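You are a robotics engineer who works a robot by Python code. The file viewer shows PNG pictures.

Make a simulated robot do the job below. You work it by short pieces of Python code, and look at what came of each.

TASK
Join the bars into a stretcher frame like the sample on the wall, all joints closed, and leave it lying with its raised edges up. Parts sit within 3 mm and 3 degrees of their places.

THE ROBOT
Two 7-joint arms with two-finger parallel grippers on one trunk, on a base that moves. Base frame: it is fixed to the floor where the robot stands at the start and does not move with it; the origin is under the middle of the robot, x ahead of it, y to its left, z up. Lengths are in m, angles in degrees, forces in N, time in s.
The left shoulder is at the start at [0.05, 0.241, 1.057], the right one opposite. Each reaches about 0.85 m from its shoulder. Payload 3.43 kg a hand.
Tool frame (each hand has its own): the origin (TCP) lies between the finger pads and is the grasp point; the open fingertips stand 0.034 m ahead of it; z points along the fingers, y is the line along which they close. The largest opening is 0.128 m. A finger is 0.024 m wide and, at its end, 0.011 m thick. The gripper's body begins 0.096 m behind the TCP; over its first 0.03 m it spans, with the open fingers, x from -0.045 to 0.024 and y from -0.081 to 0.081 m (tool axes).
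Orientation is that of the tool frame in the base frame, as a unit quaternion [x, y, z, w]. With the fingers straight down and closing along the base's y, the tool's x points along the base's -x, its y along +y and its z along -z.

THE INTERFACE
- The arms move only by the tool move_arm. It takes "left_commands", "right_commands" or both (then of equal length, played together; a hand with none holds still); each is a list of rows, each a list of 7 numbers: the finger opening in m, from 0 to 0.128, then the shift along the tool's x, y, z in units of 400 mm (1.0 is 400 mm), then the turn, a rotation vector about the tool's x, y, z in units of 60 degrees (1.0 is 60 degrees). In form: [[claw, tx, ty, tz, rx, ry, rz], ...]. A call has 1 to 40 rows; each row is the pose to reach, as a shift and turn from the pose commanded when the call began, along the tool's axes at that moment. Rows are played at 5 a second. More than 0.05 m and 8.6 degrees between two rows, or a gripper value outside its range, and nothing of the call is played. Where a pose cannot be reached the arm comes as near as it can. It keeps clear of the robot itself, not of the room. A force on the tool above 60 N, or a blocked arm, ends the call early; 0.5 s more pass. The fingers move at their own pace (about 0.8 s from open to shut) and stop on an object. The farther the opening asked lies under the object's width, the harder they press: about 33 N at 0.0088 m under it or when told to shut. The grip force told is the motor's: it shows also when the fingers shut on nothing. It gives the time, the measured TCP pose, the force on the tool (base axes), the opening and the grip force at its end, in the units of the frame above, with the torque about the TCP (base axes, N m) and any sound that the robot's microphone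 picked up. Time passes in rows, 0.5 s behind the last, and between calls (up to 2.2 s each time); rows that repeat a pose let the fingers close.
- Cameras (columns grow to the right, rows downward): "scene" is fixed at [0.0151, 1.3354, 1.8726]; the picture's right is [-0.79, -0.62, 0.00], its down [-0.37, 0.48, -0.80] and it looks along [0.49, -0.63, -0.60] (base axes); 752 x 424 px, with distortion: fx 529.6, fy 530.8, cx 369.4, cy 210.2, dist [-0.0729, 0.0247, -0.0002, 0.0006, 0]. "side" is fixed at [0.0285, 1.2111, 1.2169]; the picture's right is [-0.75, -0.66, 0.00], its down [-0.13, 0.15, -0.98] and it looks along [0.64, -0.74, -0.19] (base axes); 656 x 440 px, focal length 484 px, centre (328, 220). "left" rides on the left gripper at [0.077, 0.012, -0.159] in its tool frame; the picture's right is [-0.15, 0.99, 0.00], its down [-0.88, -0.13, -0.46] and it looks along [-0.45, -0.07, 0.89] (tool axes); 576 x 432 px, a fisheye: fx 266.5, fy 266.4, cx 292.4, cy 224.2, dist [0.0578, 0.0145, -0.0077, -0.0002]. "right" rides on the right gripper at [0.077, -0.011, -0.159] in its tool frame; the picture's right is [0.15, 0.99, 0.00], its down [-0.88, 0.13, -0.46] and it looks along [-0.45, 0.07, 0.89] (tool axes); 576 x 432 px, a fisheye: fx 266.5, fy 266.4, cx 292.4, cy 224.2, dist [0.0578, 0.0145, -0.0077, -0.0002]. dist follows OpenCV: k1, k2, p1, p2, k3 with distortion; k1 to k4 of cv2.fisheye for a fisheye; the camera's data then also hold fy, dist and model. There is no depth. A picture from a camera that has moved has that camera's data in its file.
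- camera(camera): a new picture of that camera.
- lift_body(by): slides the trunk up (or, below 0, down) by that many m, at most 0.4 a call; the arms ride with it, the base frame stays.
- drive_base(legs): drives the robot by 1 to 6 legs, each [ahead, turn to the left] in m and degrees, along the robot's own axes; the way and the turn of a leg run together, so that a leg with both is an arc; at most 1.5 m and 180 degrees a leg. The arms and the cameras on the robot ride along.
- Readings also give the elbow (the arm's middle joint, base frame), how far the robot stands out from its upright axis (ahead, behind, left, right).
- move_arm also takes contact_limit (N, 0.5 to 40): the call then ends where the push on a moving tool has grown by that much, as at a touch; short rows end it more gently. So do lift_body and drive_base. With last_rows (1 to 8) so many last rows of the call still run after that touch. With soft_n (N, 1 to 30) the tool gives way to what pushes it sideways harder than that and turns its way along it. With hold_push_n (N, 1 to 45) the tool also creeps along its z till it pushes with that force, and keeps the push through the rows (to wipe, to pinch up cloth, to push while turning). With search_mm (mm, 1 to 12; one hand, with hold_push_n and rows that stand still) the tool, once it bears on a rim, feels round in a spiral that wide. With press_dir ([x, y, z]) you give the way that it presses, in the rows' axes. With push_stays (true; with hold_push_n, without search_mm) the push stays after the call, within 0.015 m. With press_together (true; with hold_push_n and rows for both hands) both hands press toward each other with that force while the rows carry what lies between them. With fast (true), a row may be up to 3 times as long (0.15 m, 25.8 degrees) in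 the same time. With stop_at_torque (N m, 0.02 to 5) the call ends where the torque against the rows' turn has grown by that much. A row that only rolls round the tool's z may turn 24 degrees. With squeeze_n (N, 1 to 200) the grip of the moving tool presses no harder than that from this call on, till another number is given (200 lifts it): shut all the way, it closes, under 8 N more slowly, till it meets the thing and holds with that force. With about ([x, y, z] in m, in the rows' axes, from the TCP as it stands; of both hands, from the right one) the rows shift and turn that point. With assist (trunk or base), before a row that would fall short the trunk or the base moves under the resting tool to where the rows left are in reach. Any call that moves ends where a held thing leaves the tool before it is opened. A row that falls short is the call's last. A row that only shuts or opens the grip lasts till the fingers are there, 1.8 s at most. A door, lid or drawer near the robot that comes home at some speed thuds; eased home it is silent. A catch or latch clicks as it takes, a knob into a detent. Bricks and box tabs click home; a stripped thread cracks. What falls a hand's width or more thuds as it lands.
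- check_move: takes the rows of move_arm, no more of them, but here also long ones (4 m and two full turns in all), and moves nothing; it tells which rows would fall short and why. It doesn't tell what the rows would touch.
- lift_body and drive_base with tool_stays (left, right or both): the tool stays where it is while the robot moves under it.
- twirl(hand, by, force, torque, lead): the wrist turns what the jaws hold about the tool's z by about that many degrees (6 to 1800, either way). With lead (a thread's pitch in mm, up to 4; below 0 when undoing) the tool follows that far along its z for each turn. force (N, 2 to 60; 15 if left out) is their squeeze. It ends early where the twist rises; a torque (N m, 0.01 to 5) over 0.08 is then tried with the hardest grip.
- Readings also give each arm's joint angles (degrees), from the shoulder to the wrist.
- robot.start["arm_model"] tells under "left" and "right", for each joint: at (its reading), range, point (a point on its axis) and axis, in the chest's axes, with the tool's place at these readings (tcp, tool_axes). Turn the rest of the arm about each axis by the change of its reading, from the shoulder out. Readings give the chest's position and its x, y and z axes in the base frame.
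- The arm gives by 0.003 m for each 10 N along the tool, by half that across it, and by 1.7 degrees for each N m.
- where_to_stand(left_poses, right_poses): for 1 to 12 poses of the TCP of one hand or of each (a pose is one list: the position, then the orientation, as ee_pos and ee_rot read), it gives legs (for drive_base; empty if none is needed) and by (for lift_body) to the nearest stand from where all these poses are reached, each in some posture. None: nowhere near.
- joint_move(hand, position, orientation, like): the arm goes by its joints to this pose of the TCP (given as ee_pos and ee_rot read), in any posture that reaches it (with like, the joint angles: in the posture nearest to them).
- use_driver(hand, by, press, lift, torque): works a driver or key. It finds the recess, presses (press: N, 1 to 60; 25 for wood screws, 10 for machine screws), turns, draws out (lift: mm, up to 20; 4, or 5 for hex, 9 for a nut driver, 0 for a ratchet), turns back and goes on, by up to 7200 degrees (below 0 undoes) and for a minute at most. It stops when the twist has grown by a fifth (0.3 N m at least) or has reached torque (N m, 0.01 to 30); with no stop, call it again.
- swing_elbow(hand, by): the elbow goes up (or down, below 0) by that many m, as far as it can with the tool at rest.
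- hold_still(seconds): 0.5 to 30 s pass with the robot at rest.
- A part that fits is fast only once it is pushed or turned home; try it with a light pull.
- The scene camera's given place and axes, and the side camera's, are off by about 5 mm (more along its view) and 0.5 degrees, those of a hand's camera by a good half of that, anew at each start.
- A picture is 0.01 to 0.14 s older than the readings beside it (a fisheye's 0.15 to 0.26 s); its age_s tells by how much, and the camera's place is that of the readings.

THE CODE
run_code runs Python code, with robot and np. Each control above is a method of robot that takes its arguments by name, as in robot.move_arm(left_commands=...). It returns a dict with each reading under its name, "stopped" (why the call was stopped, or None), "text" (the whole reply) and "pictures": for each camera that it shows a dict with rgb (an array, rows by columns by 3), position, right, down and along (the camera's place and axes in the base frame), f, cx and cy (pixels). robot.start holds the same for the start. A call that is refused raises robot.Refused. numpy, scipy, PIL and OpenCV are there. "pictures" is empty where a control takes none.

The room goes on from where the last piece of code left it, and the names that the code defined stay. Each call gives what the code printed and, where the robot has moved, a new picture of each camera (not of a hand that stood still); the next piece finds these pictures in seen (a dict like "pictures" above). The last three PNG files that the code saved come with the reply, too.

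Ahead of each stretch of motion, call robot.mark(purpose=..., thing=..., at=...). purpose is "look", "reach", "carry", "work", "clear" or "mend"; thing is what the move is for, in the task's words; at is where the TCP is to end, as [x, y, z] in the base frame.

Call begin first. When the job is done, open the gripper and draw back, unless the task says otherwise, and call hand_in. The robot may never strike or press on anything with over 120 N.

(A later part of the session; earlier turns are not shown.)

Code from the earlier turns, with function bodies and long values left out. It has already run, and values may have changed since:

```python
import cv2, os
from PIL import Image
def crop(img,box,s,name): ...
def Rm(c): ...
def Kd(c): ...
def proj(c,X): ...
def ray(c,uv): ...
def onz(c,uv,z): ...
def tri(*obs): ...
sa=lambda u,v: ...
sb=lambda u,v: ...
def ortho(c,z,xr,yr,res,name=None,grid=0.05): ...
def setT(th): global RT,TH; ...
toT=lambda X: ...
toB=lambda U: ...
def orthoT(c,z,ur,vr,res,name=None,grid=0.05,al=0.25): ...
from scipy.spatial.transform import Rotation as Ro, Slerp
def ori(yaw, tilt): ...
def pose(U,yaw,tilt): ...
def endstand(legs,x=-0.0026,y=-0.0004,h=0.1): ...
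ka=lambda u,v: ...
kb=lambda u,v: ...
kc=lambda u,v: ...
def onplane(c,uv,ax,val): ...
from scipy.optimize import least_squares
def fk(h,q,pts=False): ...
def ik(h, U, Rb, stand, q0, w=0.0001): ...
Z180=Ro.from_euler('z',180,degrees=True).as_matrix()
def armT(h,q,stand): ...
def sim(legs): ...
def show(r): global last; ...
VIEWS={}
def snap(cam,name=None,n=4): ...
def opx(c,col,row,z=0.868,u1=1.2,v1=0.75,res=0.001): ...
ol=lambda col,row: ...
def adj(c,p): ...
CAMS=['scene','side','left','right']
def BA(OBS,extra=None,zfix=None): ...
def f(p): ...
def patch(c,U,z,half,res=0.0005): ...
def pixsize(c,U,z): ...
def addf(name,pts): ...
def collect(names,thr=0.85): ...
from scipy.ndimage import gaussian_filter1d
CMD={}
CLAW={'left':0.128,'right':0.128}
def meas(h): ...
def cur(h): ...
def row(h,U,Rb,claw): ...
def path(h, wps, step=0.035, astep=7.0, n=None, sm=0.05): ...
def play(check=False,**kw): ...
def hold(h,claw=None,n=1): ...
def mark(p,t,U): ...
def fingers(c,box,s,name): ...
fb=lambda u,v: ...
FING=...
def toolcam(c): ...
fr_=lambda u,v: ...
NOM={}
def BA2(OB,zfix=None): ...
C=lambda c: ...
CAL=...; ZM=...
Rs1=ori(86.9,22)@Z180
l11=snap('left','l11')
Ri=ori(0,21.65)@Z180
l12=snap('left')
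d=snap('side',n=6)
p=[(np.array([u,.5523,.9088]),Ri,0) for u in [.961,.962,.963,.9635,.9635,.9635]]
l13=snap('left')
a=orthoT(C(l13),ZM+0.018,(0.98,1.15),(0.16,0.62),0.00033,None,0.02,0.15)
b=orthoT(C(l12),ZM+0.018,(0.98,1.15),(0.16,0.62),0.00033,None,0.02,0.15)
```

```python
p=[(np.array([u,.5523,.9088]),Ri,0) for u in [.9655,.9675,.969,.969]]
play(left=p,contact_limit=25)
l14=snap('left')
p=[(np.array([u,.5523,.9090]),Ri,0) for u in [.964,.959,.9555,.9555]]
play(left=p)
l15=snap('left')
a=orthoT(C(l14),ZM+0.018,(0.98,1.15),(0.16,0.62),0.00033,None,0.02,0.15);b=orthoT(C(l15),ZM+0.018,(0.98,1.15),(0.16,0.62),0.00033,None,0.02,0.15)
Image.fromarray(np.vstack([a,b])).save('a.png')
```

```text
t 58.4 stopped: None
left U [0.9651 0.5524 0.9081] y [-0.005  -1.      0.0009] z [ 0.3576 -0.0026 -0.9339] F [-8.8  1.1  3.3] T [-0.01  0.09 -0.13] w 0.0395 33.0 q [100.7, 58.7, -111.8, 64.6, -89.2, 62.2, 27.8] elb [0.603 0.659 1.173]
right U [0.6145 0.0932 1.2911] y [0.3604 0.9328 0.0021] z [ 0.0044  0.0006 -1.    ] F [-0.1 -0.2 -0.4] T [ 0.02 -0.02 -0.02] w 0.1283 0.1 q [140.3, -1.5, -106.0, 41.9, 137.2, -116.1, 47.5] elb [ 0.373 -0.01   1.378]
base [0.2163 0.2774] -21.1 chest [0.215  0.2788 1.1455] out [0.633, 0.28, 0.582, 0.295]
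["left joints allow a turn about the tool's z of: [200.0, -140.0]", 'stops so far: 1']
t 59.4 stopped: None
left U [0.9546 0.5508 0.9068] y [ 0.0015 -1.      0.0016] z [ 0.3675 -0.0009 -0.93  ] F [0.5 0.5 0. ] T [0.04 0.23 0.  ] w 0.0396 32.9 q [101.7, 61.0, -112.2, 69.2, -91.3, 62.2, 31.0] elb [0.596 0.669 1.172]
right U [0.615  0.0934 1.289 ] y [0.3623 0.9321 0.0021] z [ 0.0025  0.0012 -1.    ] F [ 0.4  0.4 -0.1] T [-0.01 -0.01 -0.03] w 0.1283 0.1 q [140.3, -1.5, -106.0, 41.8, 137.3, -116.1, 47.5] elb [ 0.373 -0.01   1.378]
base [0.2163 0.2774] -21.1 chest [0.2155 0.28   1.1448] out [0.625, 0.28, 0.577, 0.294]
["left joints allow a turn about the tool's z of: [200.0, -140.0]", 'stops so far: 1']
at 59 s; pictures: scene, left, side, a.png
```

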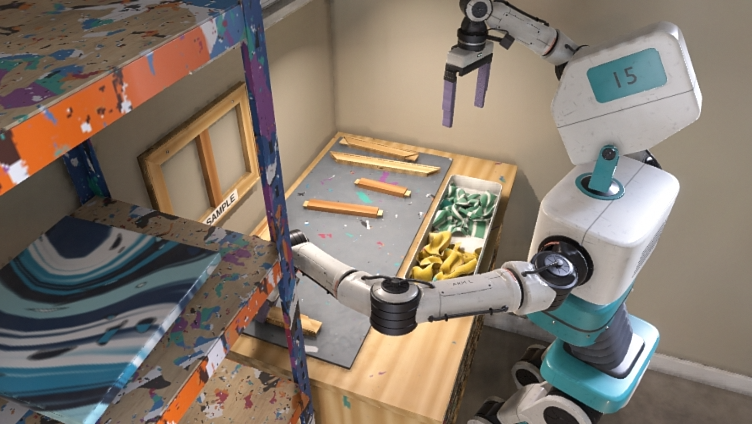

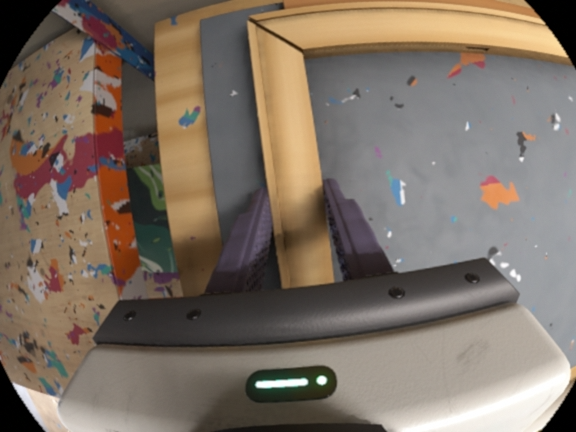

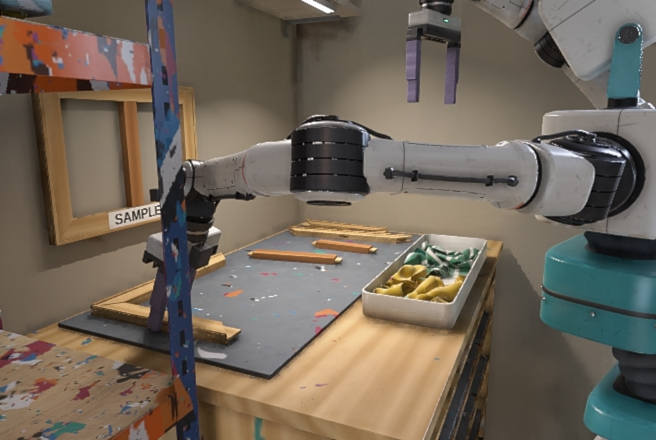

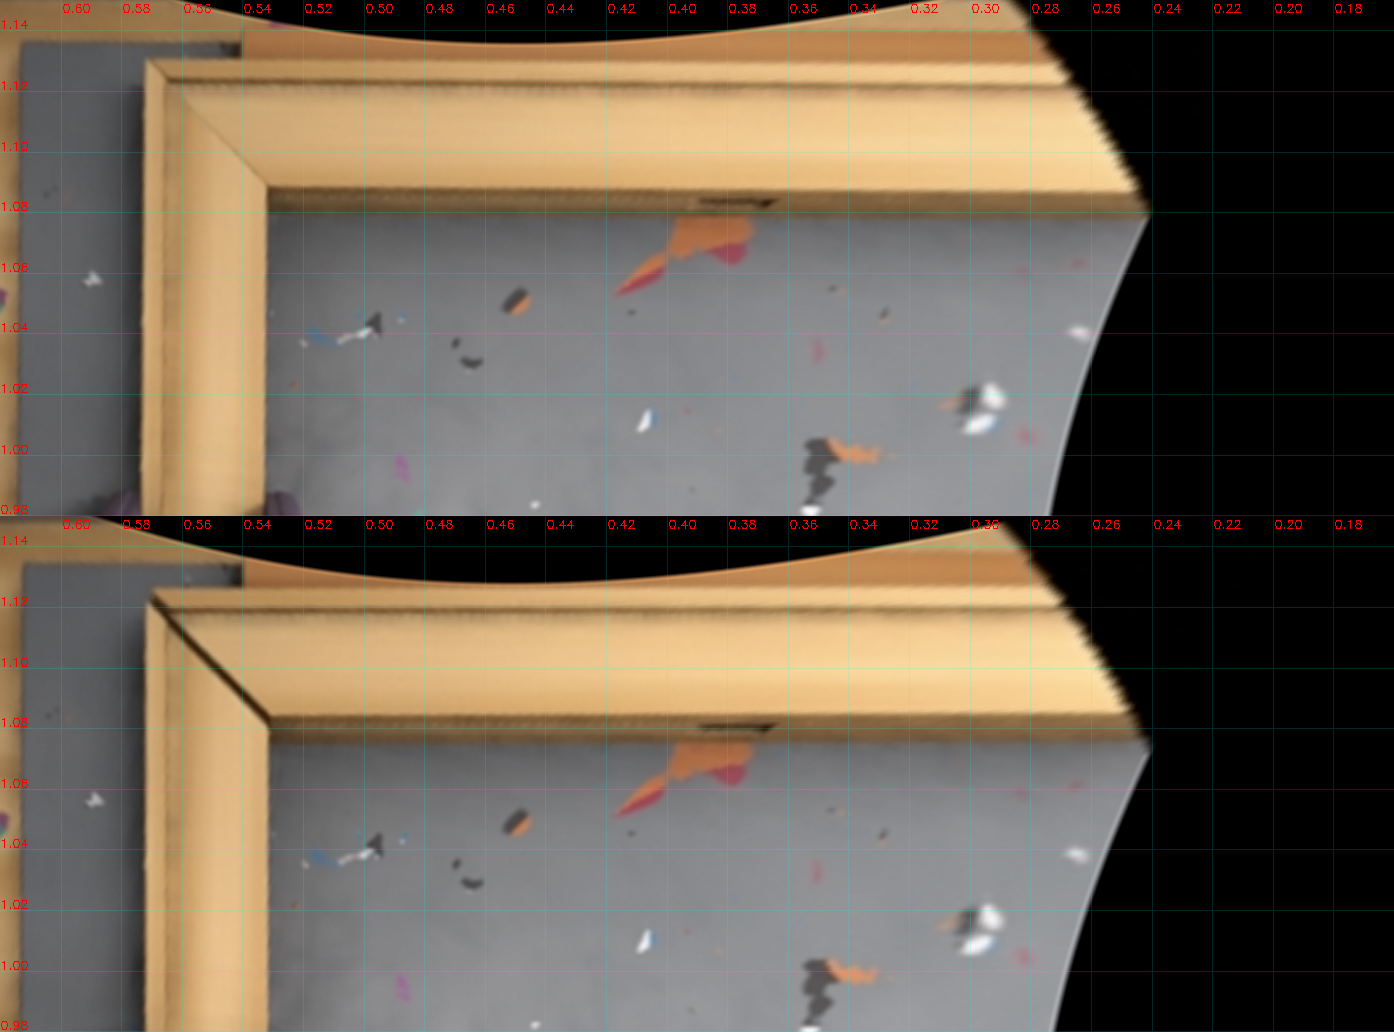

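```python
Ri=ori(-0.45,21.45)@Z180
p=[(np.array([u,v,.9090]),Ri,0) for u,v in [(.958,.5526),(.9605,.553),(.9625,.5531),(.964,.5531),(.9648,.5531),(.9648,.5531)]]
play(left=p,contact_limit=6)
l16=snap('left')
orthoT(C(l16),ZM+0.018,(0.86,1.15),(0.2,0.62),0.0003,'a.png',0.02,0.15)
def edge(c,A,B,z,w=0.004,n=25,sign=0,ch=None):
    # subpixel edge between bench points A,B; returns fitted end points
    A=np.array(A,float);B=np.array(B,float); t=(B-A)/np.linalg.norm(B-A); nn=np.array([-t[1],t[0]])
    im=c['rgb'].astype(np.float32); im=im[...,0] if ch is None else ch(im)
    o=np.arange(-w,w+1e-9,0.0001); ss=np.linspace(0,1,n); res=[]
    for s in ss:
        Q=A+(B-A)*s+o[:,None]*nn; uv=proj(c,toB(np.c_[Q,np.full(len(o),z)])).astype(np.float32)
        pr=cv2.remap(im,uv[:,0][None],uv[:,1][None],cv2.INTER_CUBIC)[0]; g=gaussian_filter1d(pr,4,order=1)
        g=np.abs(g) if sign==0 else g*sign
        res.append(o[g.argmax()])
    res=np.array(res); k=np.abs(res-np.median(res))<0.002
    for _ in range(3):
        f=np.polyfit(ss[k],res[k],1); e=res-np.polyval(f,ss); k=np.abs(e)<max(0.0003,2*e[k].std())
    A2=A+nn*f[1]; B2=B+nn*f.sum()
    return A2.round(4),B2.round(4),round(float(np.degrees(np.arctan2(*(B2-A2)[::-1]))),2),int(k.sum()),round(float(e[k].std()*1000),2)
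ZT=ZM+0.018
print('L1 inner',edge(C(l16),(1.088,.30),(1.088,.52),ZT,0.003))
print('S1 inner',edge(C(l16),(.995,.532),(1.07,.532),ZT))
print('S1 outer',edge(C(l16),(.915,.573),(1.11,.573),ZT+.003))
```

```text
t 60.8 stopped: None
left U [0.9648 0.5529 0.9068] y [-0.0069 -1.      0.0017] z [ 0.3653 -0.0041 -0.9309] F [-0.8  0.9  0.8] T [-0.01 -0.05  0.02] w 0.0396 33.0 q [100.8, 59.3, -111.6, 65.6, -89.9, 62.0, 28.3] elb [0.601 0.661 1.17 ]
right U [0.6149 0.0935 1.289 ] y [0.3604 0.9328 0.0021] z [ 0.0025  0.0012 -1.    ] F [1.4 0.3 0. ] T [-0.   -0.01  0.02] w 0.1283 0.1 q [140.3, -1.5, -106.0, 41.9, 137.2, -116.1, 47.5] elb [ 0.373 -0.01   1.378]
base [0.2163 0.2774] -21.1 chest [0.2154 0.2801 1.1448] out [0.633, 0.28, 0.582, 0.294]
["left joints allow a turn about the tool's z of: [200.0, -140.0]", 'stops so far: 1']
L1 inner (array([1.0859, 0.3   ]), array([1.0873, 0.52  ]), 89.63, 25, 0.07)
S1 inner (array([0.995 , 0.5324]), array([1.07  , 0.5315]), -0.64, 25, 0.08)
S1 outer (array([0.915 , 0.5734]), array([1.11  , 0.5711]), -0.67, 23, 0.17)
at 61 s; pictures: scene, left, side, a.png
```

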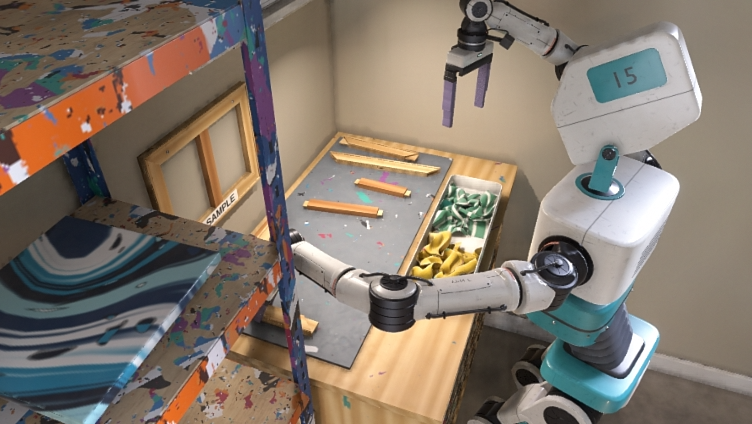

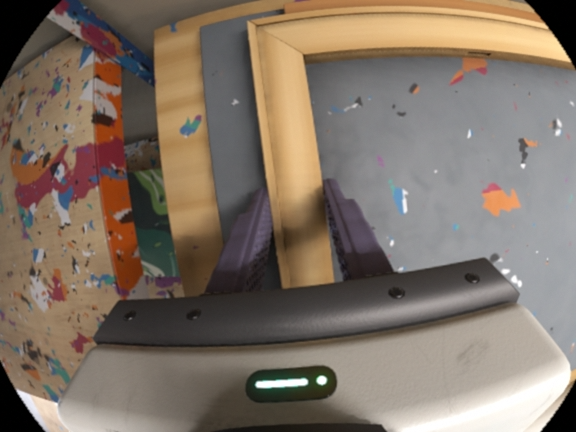

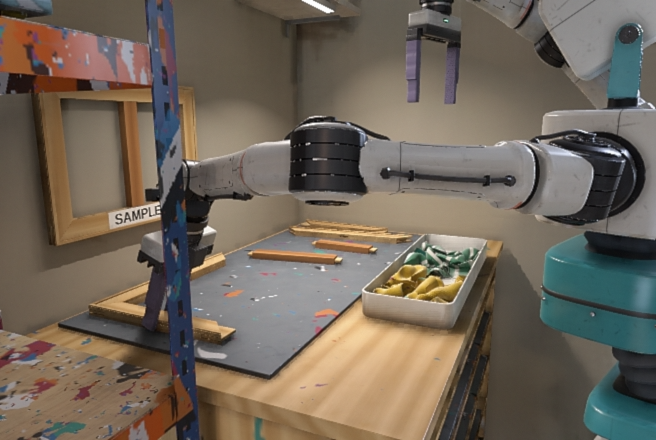

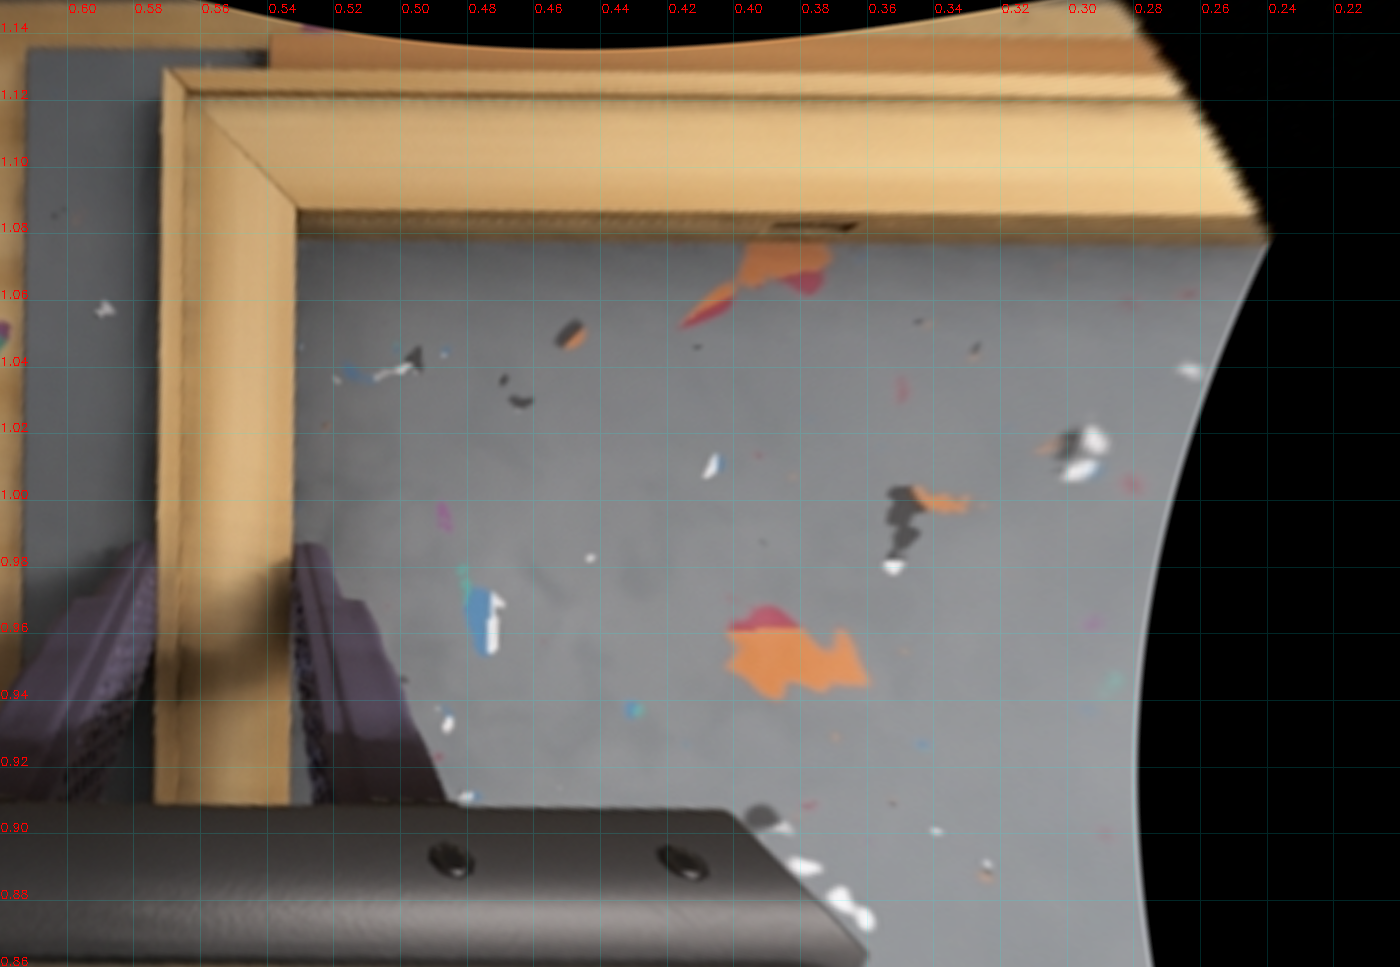

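```python
mark('clear','first short bar',[.68,.46,1.03])
U0=CMD['left'][0]
p0=[(U0,Ri,0.062)]*2; CLAW['left']=0.062
p=path('left',[(U0+[-.015,0,.045],Ri,0.07),([.68,.46,1.03],ori(-5,15)@Z180,0.07)],step=0.04)
play(True,left=p0+p); play(left=p0+p)
st=(0.194,0.275,32,1.145)
qg=ik('right',[.938,.099,.965],ori(9.2,25)@Z180,st,[95,70,-105,90,-100,67,47]);print(qg)
qR=last['right_joint angles']
for s in np.linspace(0,1,9): print(armT('right',np.array(qR)*(1-s)+s*qg[0],st))
```

```text
13 every row is in reach
t 64.3 stopped: None
left U [0.6816 0.4583 1.0286] y [-0.0864 -0.9963 -0.0002] z [ 0.2621 -0.0226 -0.9648] F [-0.1 -0.2 -0.2] T [0.01 0.02 0.02] w 0.0696 0.0 q [124.6, 78.5, -102.2, 130.3, -84.9, 96.4, 67.0] elb [0.524 0.742 1.186]
right U [0.615  0.0935 1.2889] y [0.3604 0.9328 0.0021] z [ 0.0025  0.0012 -1.    ] F [ 0.  -0.6  0.5] T [0.02 0.   0.02] w 0.1283 0.1 q [140.3, -1.5, -106.0, 42.0, 137.3, -116.1, 47.6] elb [ 0.373 -0.01   1.378]
base [0.2163 0.2774] -21.1 chest [0.2155 0.28   1.1451] out [0.488, 0.28, 0.605, 0.294]
["left joints allow a turn about the tool's z of: [230.0, -100.0]", 'stops so far: 1']
(array([ 103.,   75., -100.,   85., -101.,   72.,   34.]), 0.0, 0.477)
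(array([0.582 , 0.4834, 1.289 ]), array([0.5819, 0.4831, 1.525 ]), array([0.5209, 0.2272, 1.3795]))
(array([0.7604, 0.4993, 1.2957]), array([0.6529, 0.4459, 1.4989]), array([0.5639, 0.1931, 1.3627]))
(array([0.9099, 0.4752, 1.3501]), array([0.7154, 0.4036, 1.463 ]), array([0.5999, 0.1553, 1.3388]))
(array([0.9861, 0.4456, 1.4157]), array([0.7675, 0.3566, 1.4195]), array([0.627 , 0.1146, 1.3097]))
(array([0.9915, 0.4382, 1.437 ]), array([0.8077, 0.3056, 1.3711]), array([0.644 , 0.0715, 1.2776]))
(array([0.9648, 0.4415, 1.3734]), array([0.835 , 0.2516, 1.3204]), array([0.65  , 0.0271, 1.2448]))
(array([0.9458, 0.4075, 1.2311]), array([0.8492, 0.1958, 1.27  ]), array([ 0.6448, -0.0173,  1.2135]))
(array([0.9448, 0.2918, 1.069 ]), array([0.8504, 0.1393, 1.2225]), array([ 0.6288, -0.0605,  1.1859]))
(array([0.9383, 0.0986, 0.9661]), array([0.8395, 0.0837, 1.1799]), array([ 0.6028, -0.101 ,  1.1639]))
at 64 s; pictures: scene, left, side
```

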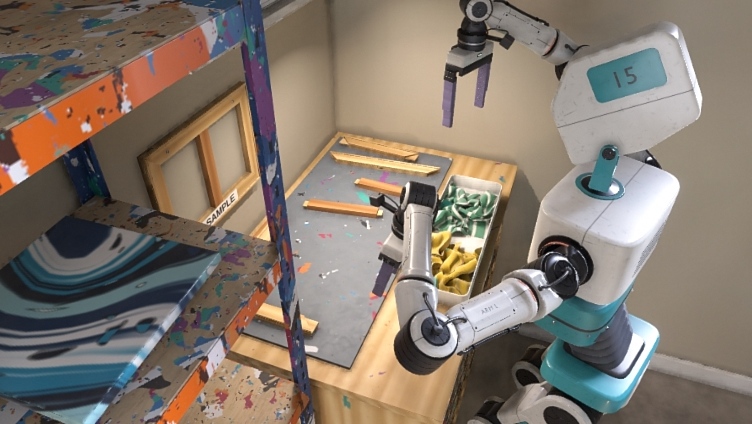

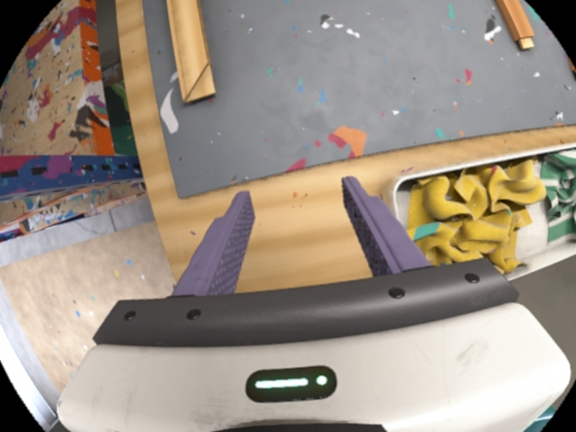

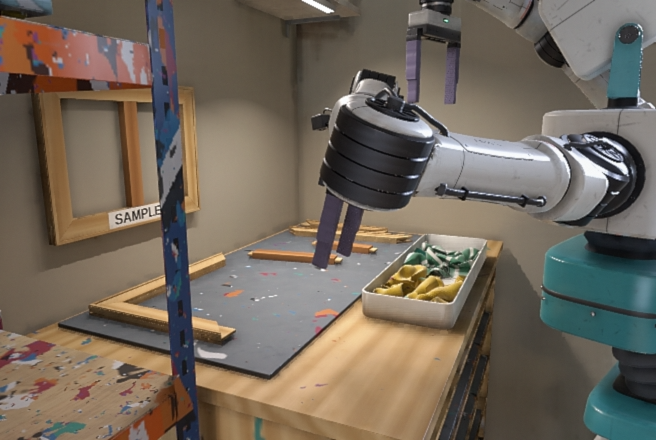

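```python
l17=snap('left')
mark('reach','cross brace',[.94,.099,.909])
show(robot.drive_base(legs=[[-0.024,53.0]])); CMD.clear()
def jm(h,U,Rb,like):
    r=robot.joint_move(hand=h,position=[float(x) for x in toB(U)],orientation=[float(x) for x in Ro.from_matrix(Rb).as_quat()],like=[float(x) for x in like]); show(r); CMD[h]=(np.array(U,float),Rb)
    if r['stopped']: CMD.pop(h)
if not last['stopped']:
    try: jm('right',[.87,.09,1.01],ori(9.2,28)@Z180,[108,80,-100,100,-101,76,40])
    except robot.Refused as e: print('refused',e)
```

```text
t 67.3 stopped: None
left U [0.3312 0.7549 1.0276] y [ 0.7386 -0.6741  0.0014] z [ 0.1775  0.1924 -0.9651] F [0.3 1.3 0.4] T [-0.02 -0.02 -0.03] w 0.0696 0.1 q [124.4, 78.6, -102.2, 130.3, -84.9, 96.2, 67.0] elb [0.013 0.801 1.189]
right U [0.5814 0.4832 1.2893] y [-0.5212  0.8534  0.0018] z [-0.0003  0.002  -1.    ] F [-0.1 -1.3 -0.3] T [ 0.01  0.03 -0.04] w 0.1283 0.1 q [140.3, -1.3, -106.1, 42.3, 137.4, -115.8, 47.7] elb [0.52  0.224 1.38 ]
base [0.1898 0.2778] 31.6 chest [0.1901 0.2771 1.1459] out [0.487, 0.28, 0.605, 0.294]
['stops so far: 1']
t 73.4 stopped: None
left U [0.331  0.7548 1.0277] y [ 0.7386 -0.6741  0.0014] z [ 0.1775  0.1924 -0.9651] F [ 0.2  0.4 -0.6] T [-0.03  0.01  0.01] w 0.0696 0.1 q [124.3, 78.6, -102.3, 130.4, -85.0, 96.2, 67.0] elb [0.012 0.799 1.188]
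right U [0.8696 0.0892 1.0108] y [ 0.1582 -0.9874 -0.0006] z [ 0.4643  0.0749 -0.8825] F [-0.3 -0.2 -0.6] T [ 0.01 -0.    0.  ] w 0.1283 0.1 q [108.1, 85.1, -95.9, 103.9, -104.0, 80.2, 41.3] elb [ 0.56  -0.141  1.156]
base [0.1898 0.2778] 31.6 chest [0.1916 0.2774 1.1455] out [0.534, 0.28, 0.605, 0.605]
['stops so far: 1']
at 73 s; pictures: scene, right, left, side
```

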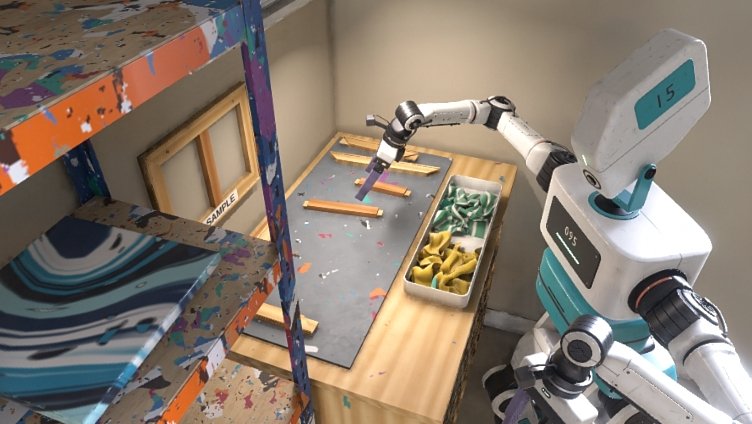

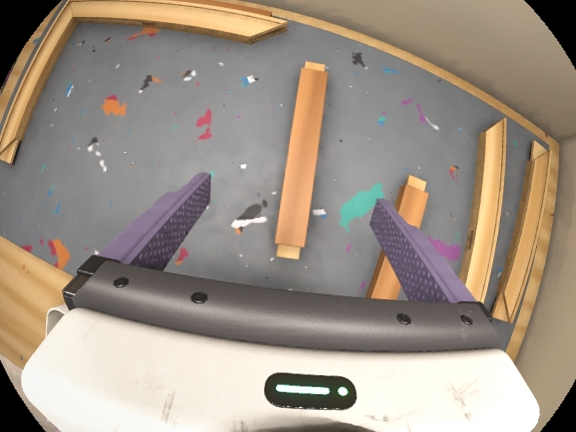

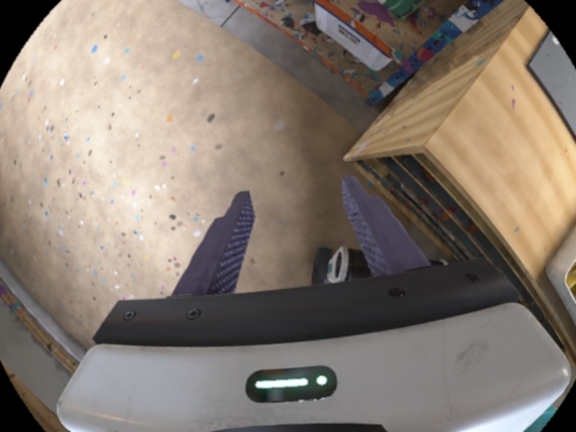

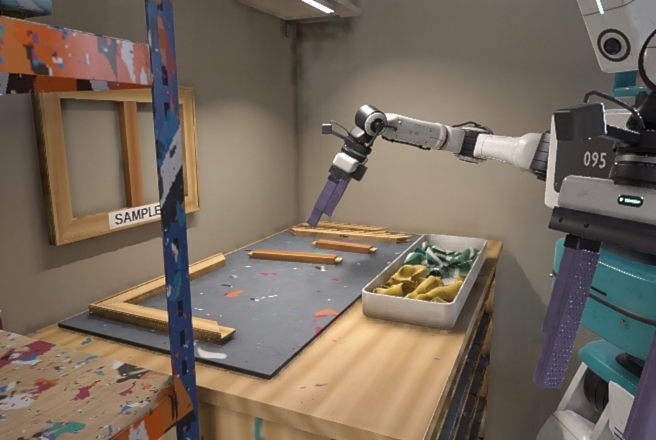

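```python
r4=snap('right')
orthoT(C(r4),ZT,(0.68,1.18),(-0.42,0.62),0.00075,'a.png',0.05,0.2)
c=C(r4)
e1=edge(c,(.85,.101),(1.05,.134),ZT,0.006,ch=lambda i:i[...,0]-i[...,2]);e2=edge(c,(.855,.067),(1.055,.10),ZT,0.006,ch=lambda i:i[...,0]-i[...,2]);print(e1,e2)
orthoT(c,ZT,(0.8,1.14),(0.02,0.42),0.0003,'b.png',0.02,0.15)
orthoT(c,ZM-0.006,(0.68,1.2),(-0.42,-0.05),0.0005,'c.png',0.02,0.15);
```

```text
(array([0.8508, 0.0959]), array([1.0509, 0.1286]), 9.28, 25, 0.05) (array([0.8559, 0.0618]), array([1.0559, 0.0947]), 9.32, 25, 0.06)
at 73 s; pictures: a.png, b.png, c.png
```

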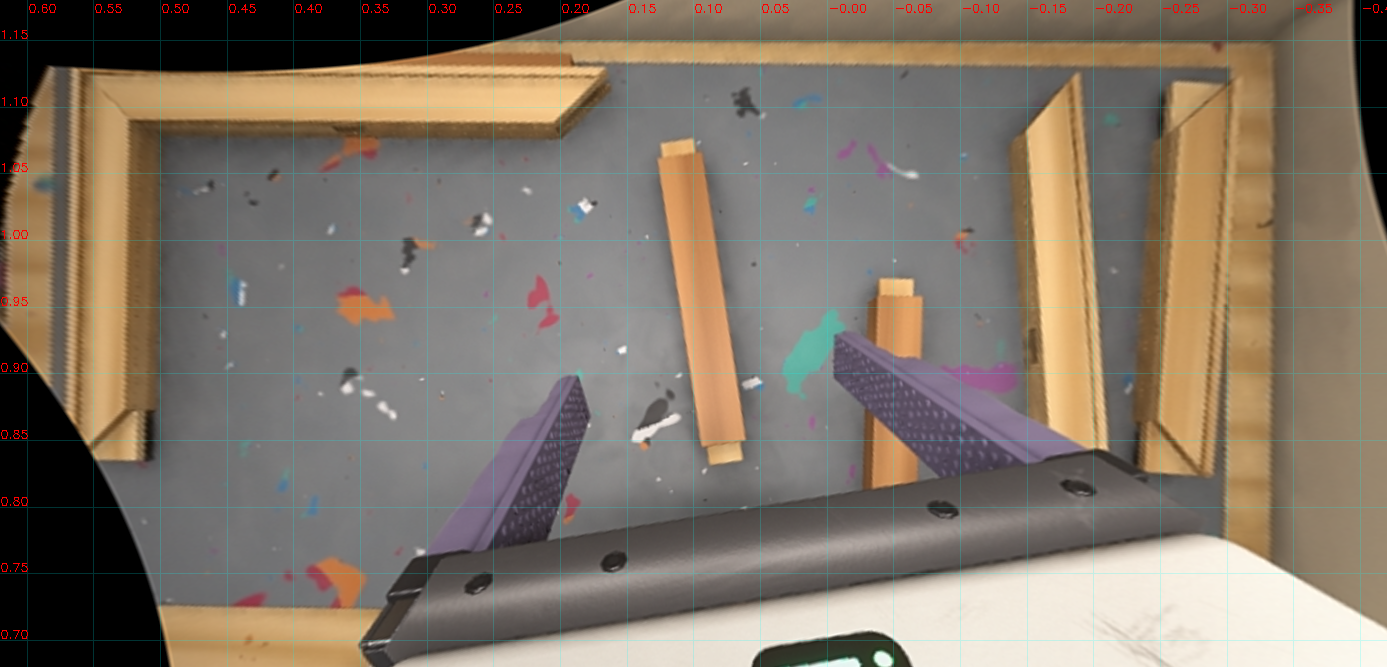

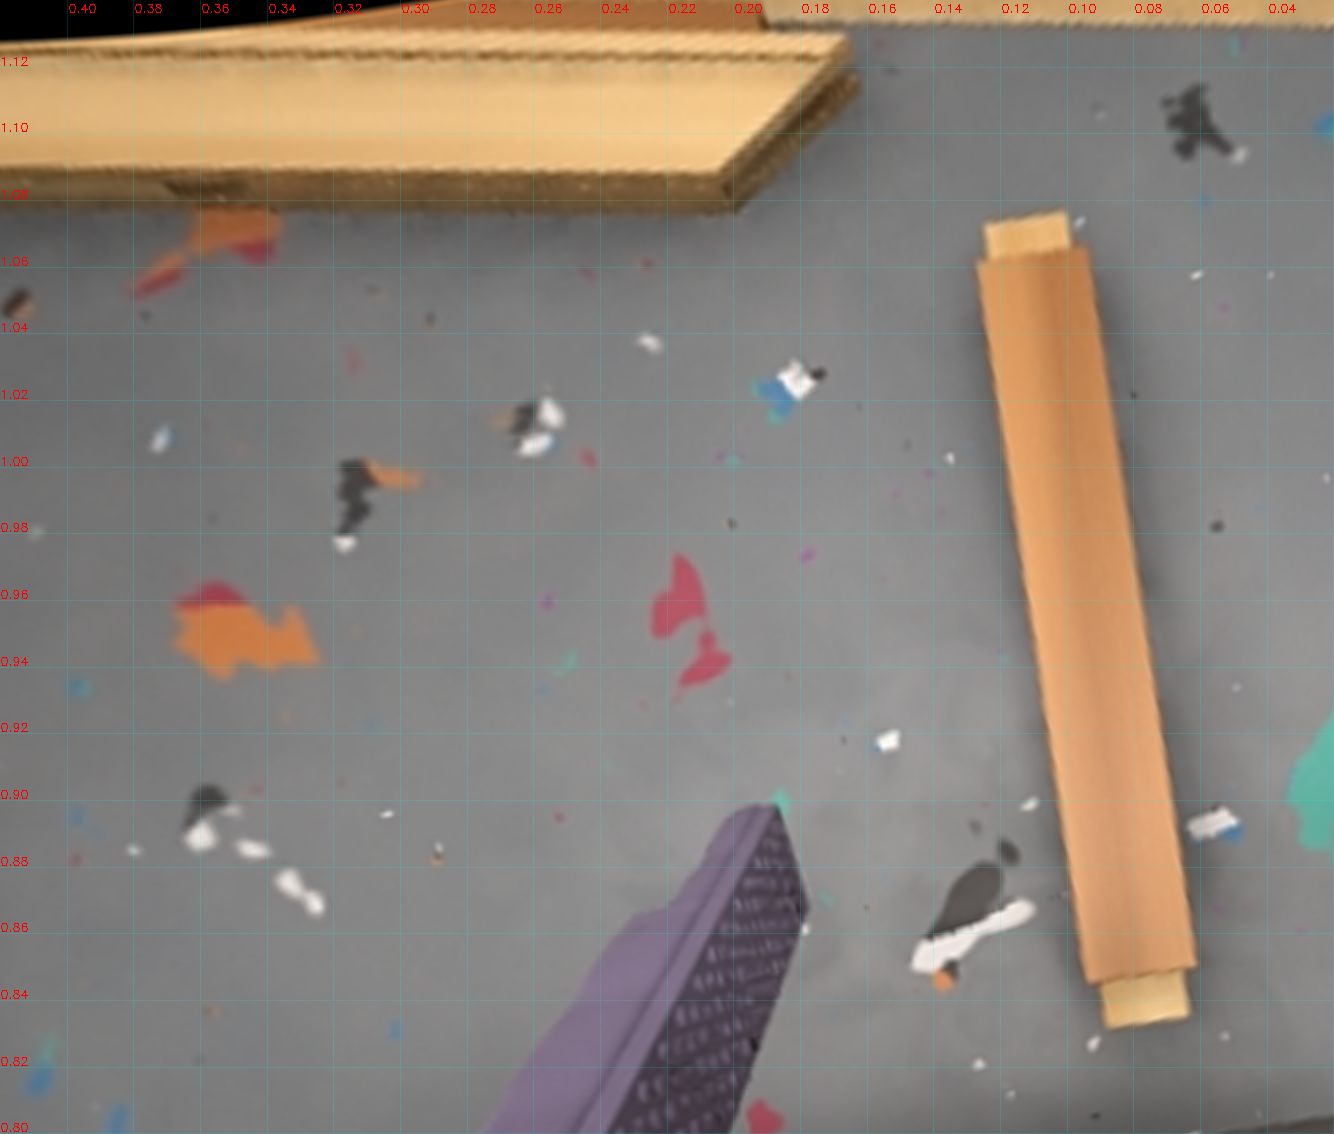

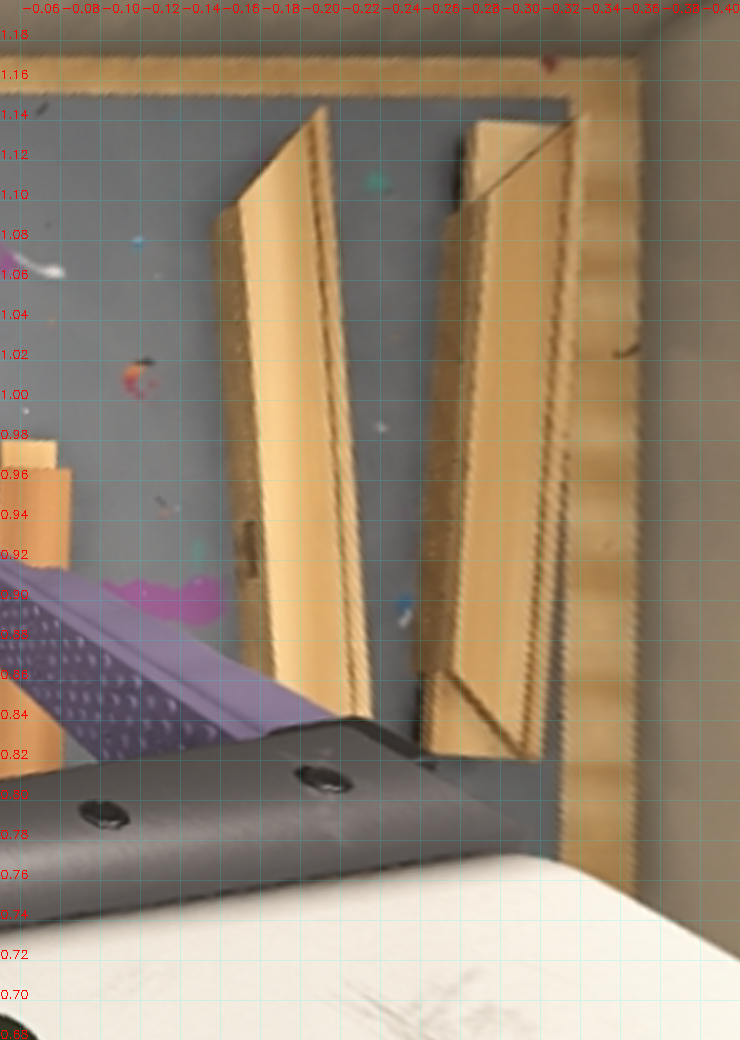

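```python
s2=snap('scene',n=6)
for n,c in [('r4',r4),('l16',l16),('l17',l17),('s2',s2)]: c['post']=True; VIEWS[n]=c
addf('r4',[(114,104,.025),(205,124,.025),(454,171,.012),(250,79,.012),(382,119,.01),(420,112,.022)])
import inspect
def shiftcam(c,m):
    R=Ro.from_euler('z',m[2]).as_matrix(); o=toB([1.0,0.3,0]); c=dict(c)
    c['position']=R.T@(c['position']-o-toB([m[0],m[1],0]))+o
    for k in('right','down','along'): c[k]=R.T@c[k]
    return c
def BA3(OB,zfix=None):
    vs=[];
    for o in OB:
        for c,uv in o:
            if not any(c is v for v in vs): vs.append(c)
    idx=[np.array([j for j,o in enumerate(OB) for c,uv in o if c is v]) for v in vs]
    uvs=[np.array([uv for j,o in enumerate(OB) for c,uv in o if c is v],float) for v in vs]
    nv=len(vs); k0=25+6*nv+3
    x0=np.r_[np.concatenate([CAL[k] for k in CAMS]),ZM,np.zeros(6*nv+3),np.concatenate([onz(C(o[0][0]),o[0][1],ZM)[:2] for o in OB])]
    def f(x):
        cal={k:x[6*i:6*i+6] for i,k in enumerate(CAMS)}; r=[x[k0-3:k0]/0.01]
        for k in CAMS:
            s=1 if k in('scene','side') else 0.5
            r+=[cal[k][:3]/(0.005*s*np.array([1,1,1.5])),cal[k][3:]/np.radians(0.5*s)]
            if k in FING:
                r.append(((proj(adj(NOM[k],cal[k]),[a for a,b in FING[k]])-np.array([b for a,b in FING[k]]))/np.array([0.6,1.0])).ravel())
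        X=np.c_[x[k0:].reshape(-1,2),np.full(len(OB),x[24])]
        for i,v in enumerate(vs):
            e=x[25+6*i:31+6*i]; fx=0.1 if v['cam'] in('scene','side') else 1; r+=[e[:3]/0.0006/fx,e[3:]/np.radians(0.08)/fx]
            c=adj(v,cal[v['cam']]+e)
            if v.get('post'): c=shiftcam(c,x[k0-3:k0])
            r.append(((proj(c,X[idx[i]])-uvs[i])/0.25).ravel())
        if zfix: r.append([(x[24]-zfix)/0.0007])
        return np.concatenate(r)
    r=least_squares(f,x0,loss='soft_l1',f_scale=2,x_scale=0.003,max_nfev=15)
    print('z',r.x[24],'mat',r.x[k0-3:k0],'rms',np.sqrt(np.mean(r.fun**2)))
    for i,v in enumerate(vs): v['e']=r.x[25+6*i:31+6*i]
    cal={k:r.x[6*i:6*i+6] for i,k in enumerate(CAMS)}
    for k in CAMS: print(k,cal[k][:3],np.degrees(cal[k][3:]))
    print({n:(len(idx[[v is c for v in vs].index(True)]),(c['e'][:3]*1000).round(1).tolist(),np.degrees(c['e'][3:]).round(2).tolist()) for n,c in VIEWS.items() if any(v is c for v in vs)})
    return cal,r.x[24]
CAL,ZM=BA3(collect(list(VIEWS)),zfix=0.869); ZT=ZM+0.018
c=C(r4); rb=lambda i:i[...,0]-i[...,2]
e1=edge(c,(.85,.099),(1.05,.132),ZT,0.006,ch=rb);e2=edge(c,(.855,.065),(1.055,.098),ZT,0.006,ch=rb);print(e1,e2)
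orthoT(c,ZT,(0.68,1.18),(-0.42,0.62),0.00075,'a.png',0.05,0.2);
```

```text
z 0.8686747845269226 mat [ 0.0038 -0.0006 -0.0057] rms 0.83380999044625
scene [-0.0013  0.0018 -0.0016] [-0.5904 -0.1778  0.3395]
side [ 0.0002  0.003  -0.0038] [-0.2198 -0.3063  0.1645]
left [-0.0023  0.0019  0.001 ] [-0.0167 -0.2956  0.001 ]
right [0.0002 0.0007 0.0023] [-0.0124 -0.0847 -0.3662]
{'l1': (13, [-0.3, -0.4, -0.4], [0.06, 0.02, -0.05]), 'r1': (8, [0.5, -0.1, 0.5], [0.01, 0.01, 0.05]), 'l2': (8, [-0.3, -0.0, 0.1], [0.02, -0.04, -0.0]), 'r2': (33, [0.9, -0.3, -0.6], [0.05, 0.0, 0.03]), 'l3': (28, [-0.5, 0.0, -0.9], [-0.03, -0.05, 0.13]), 'r3': (23, [-0.1, 0.4, -0.8], [-0.06, 0.03, 0.09]), 'S': (25, [-0.0, 0.0, -0.0], [-0.0, -0.0, 0.0]), 'D': (18, [-0.0, 0.0, -0.0], [0.0, 0.0, -0.0]), 'r0': (12, [0.4, 0.1, 0.5], [-0.01, 0.04, -0.02]), 'l4': (13, [0.3, 0.8, -0.5], [-0.01, -0.01, 0.04]), 'l5': (12, [-1.4, -1.1, -0.1], [0.03, -0.05, 0.02]), 'l6': (6, [0.7, 0.2, 0.3], [-0.01, 0.06, -0.01]), 'l7': (4, [1.0, 2.4, -0.1], [-0.05, 0.05, -0.01]), 'l8': (4, [-0.8, -1.1, 1.0], [0.03, -0.03, -0.05]), 'l9': (14, [0.6, 0.8, -0.2], [-0.06, 0.05, -0.07]), 'l10': (12, [-0.3, 1.1, 0.8], [-0.05, -0.03, -0.01]), 'l11': (10, [1.0, 0.6, 0.0], [-0.01, 0.02, 0.1]), 'r4': (22, [-2.2, 0.3, -0.2], [-0.01, -0.08, -0.23]), 'l16': (8, [0.5, -1.2, -0.1], [0.03, 0.02, -0.04]), 'l17': (11, [-0.3, -0.1, 0.1], [0.01, -0.03, -0.06]), 's2': (20, [0.0, -0.0, 0.0], [0.0, 0.0, 0.0])}
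(array([0.8502, 0.0979]), array([1.0504, 0.1293]), 8.91, 24, 0.11) (array([0.8551, 0.0641]), array([1.0554, 0.0956]), 8.94, 24, 0.16)
at 73 s; pictures: a.png
```

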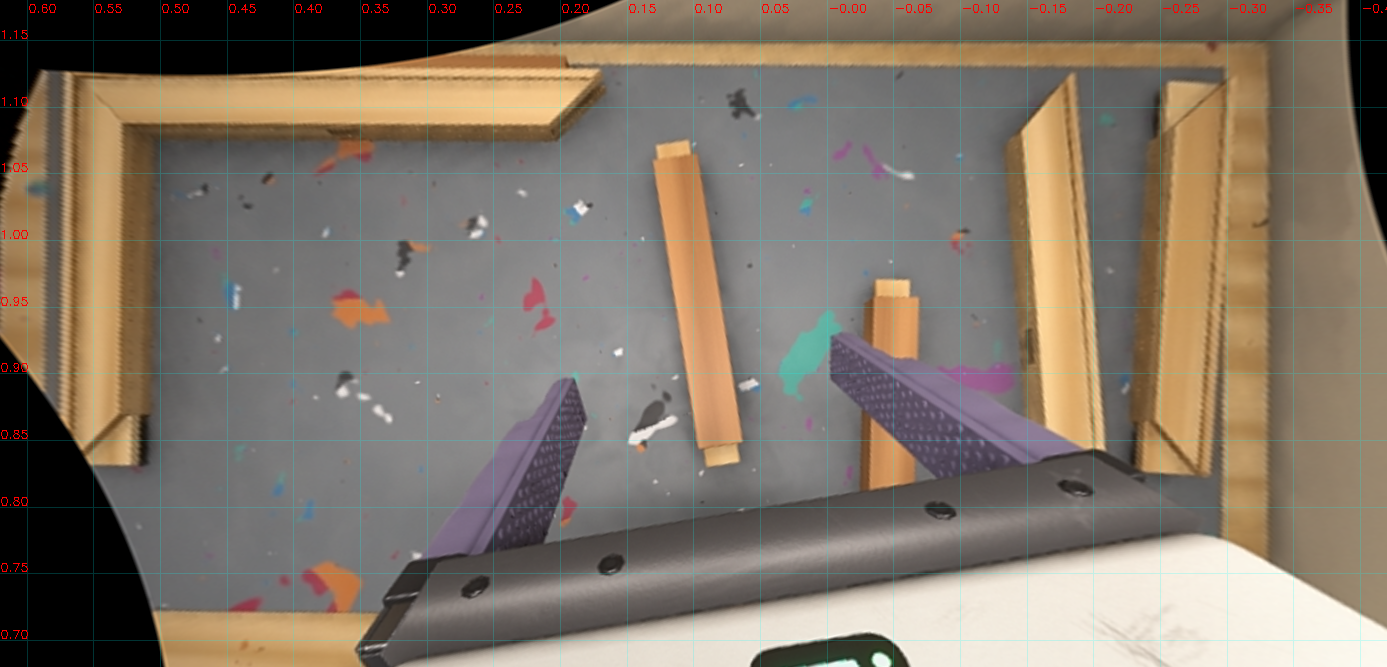

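```python
Rb_=ori(9.1,25)@Z180
p=path('right',[([.935,.093,.95],Rb_,0.075),([.943,.094,.9085],Rb_,0.06)],step=0.028)
play(right=p)
r5=snap('right'); c=C(r5)
e1=edge(c,(.98,.118),(1.05,.129),ZT,0.006,ch=rb);e2=edge(c,(.985,.084),(1.055,.095),ZT,0.006,ch=rb);print(e1,e2)
if abs(e1[1][1]-.129)<.004 and abs(e2[1][1]-.095)<.004 and e1[4]<0.3:
    play(right=hold('right',0.0,2))
r6=snap('right')
orthoT(C(r6),ZT,(0.86,1.14),(0.0,0.4),0.0003,'a.png',0.02,0.15);
```

```text
t 75.1 stopped: None
left U [0.3311 0.7549 1.0276] y [ 0.7386 -0.6741  0.0014] z [ 0.1775  0.1924 -0.9651] F [ 0.5 -0.1 -0.4] T [ 0.01 -0.   -0.05] w 0.0696 0.1 q [124.3, 78.6, -102.3, 130.4, -85.0, 96.2, 67.0] elb [0.012 0.799 1.188]
right U [0.9442 0.0948 0.9083] y [ 0.1533 -0.9882 -0.0017] z [ 0.4158  0.0661 -0.907 ] F [-0.5  0.5  1. ] T [-0.02  0.01  0.  ] w 0.0598 0.1 q [94.6, 73.6, -100.3, 82.1, -101.8, 63.2, 34.8] elb [ 0.601 -0.096  1.149]
base [0.1898 0.2778] 31.6 chest [0.1916 0.2775 1.1455] out [0.585, 0.28, 0.605, 0.601]
["right joints allow a turn about the tool's z of: [130.0, -200.0]", 'stops so far: 1']
(array([0.9799, 0.1187]), array([1.0499, 0.1298]), 9.03, 25, 0.07) (array([0.9848, 0.085 ]), array([1.0548, 0.0963]), 9.18, 25, 0.06)
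t 76.4 stopped: None
left U [0.3311 0.7549 1.0276] y [ 0.7386 -0.6741  0.0014] z [ 0.1775  0.1924 -0.9651] F [-0.6 -1.2 -0.6] T [ 0.02 -0.02  0.03] w 0.0696 0.1 q [124.3, 78.6, -102.3, 130.4, -85.0, 96.2, 67.0] elb [0.012 0.799 1.188]
right U [0.9442 0.0946 0.9085] y [ 0.1547 -0.988   0.001 ] z [ 0.4174  0.0644 -0.9065] F [-0.6 -0.1  0.2] T [ 0.03 -0.08  0.02] w 0.0332 32.4 q [94.6, 73.7, -100.3, 82.2, -101.9, 63.2, 34.8] elb [ 0.601 -0.096  1.149]
base [0.1898 0.2778] 31.6 chest [0.1916 0.2775 1.1455] out [0.58, 0.28, 0.605, 0.601]
["right joints allow a turn about the tool's z of: [130.0, -200.0]", 'stops so far: 1']
at 76 s; pictures: scene, right, side, a.png
```

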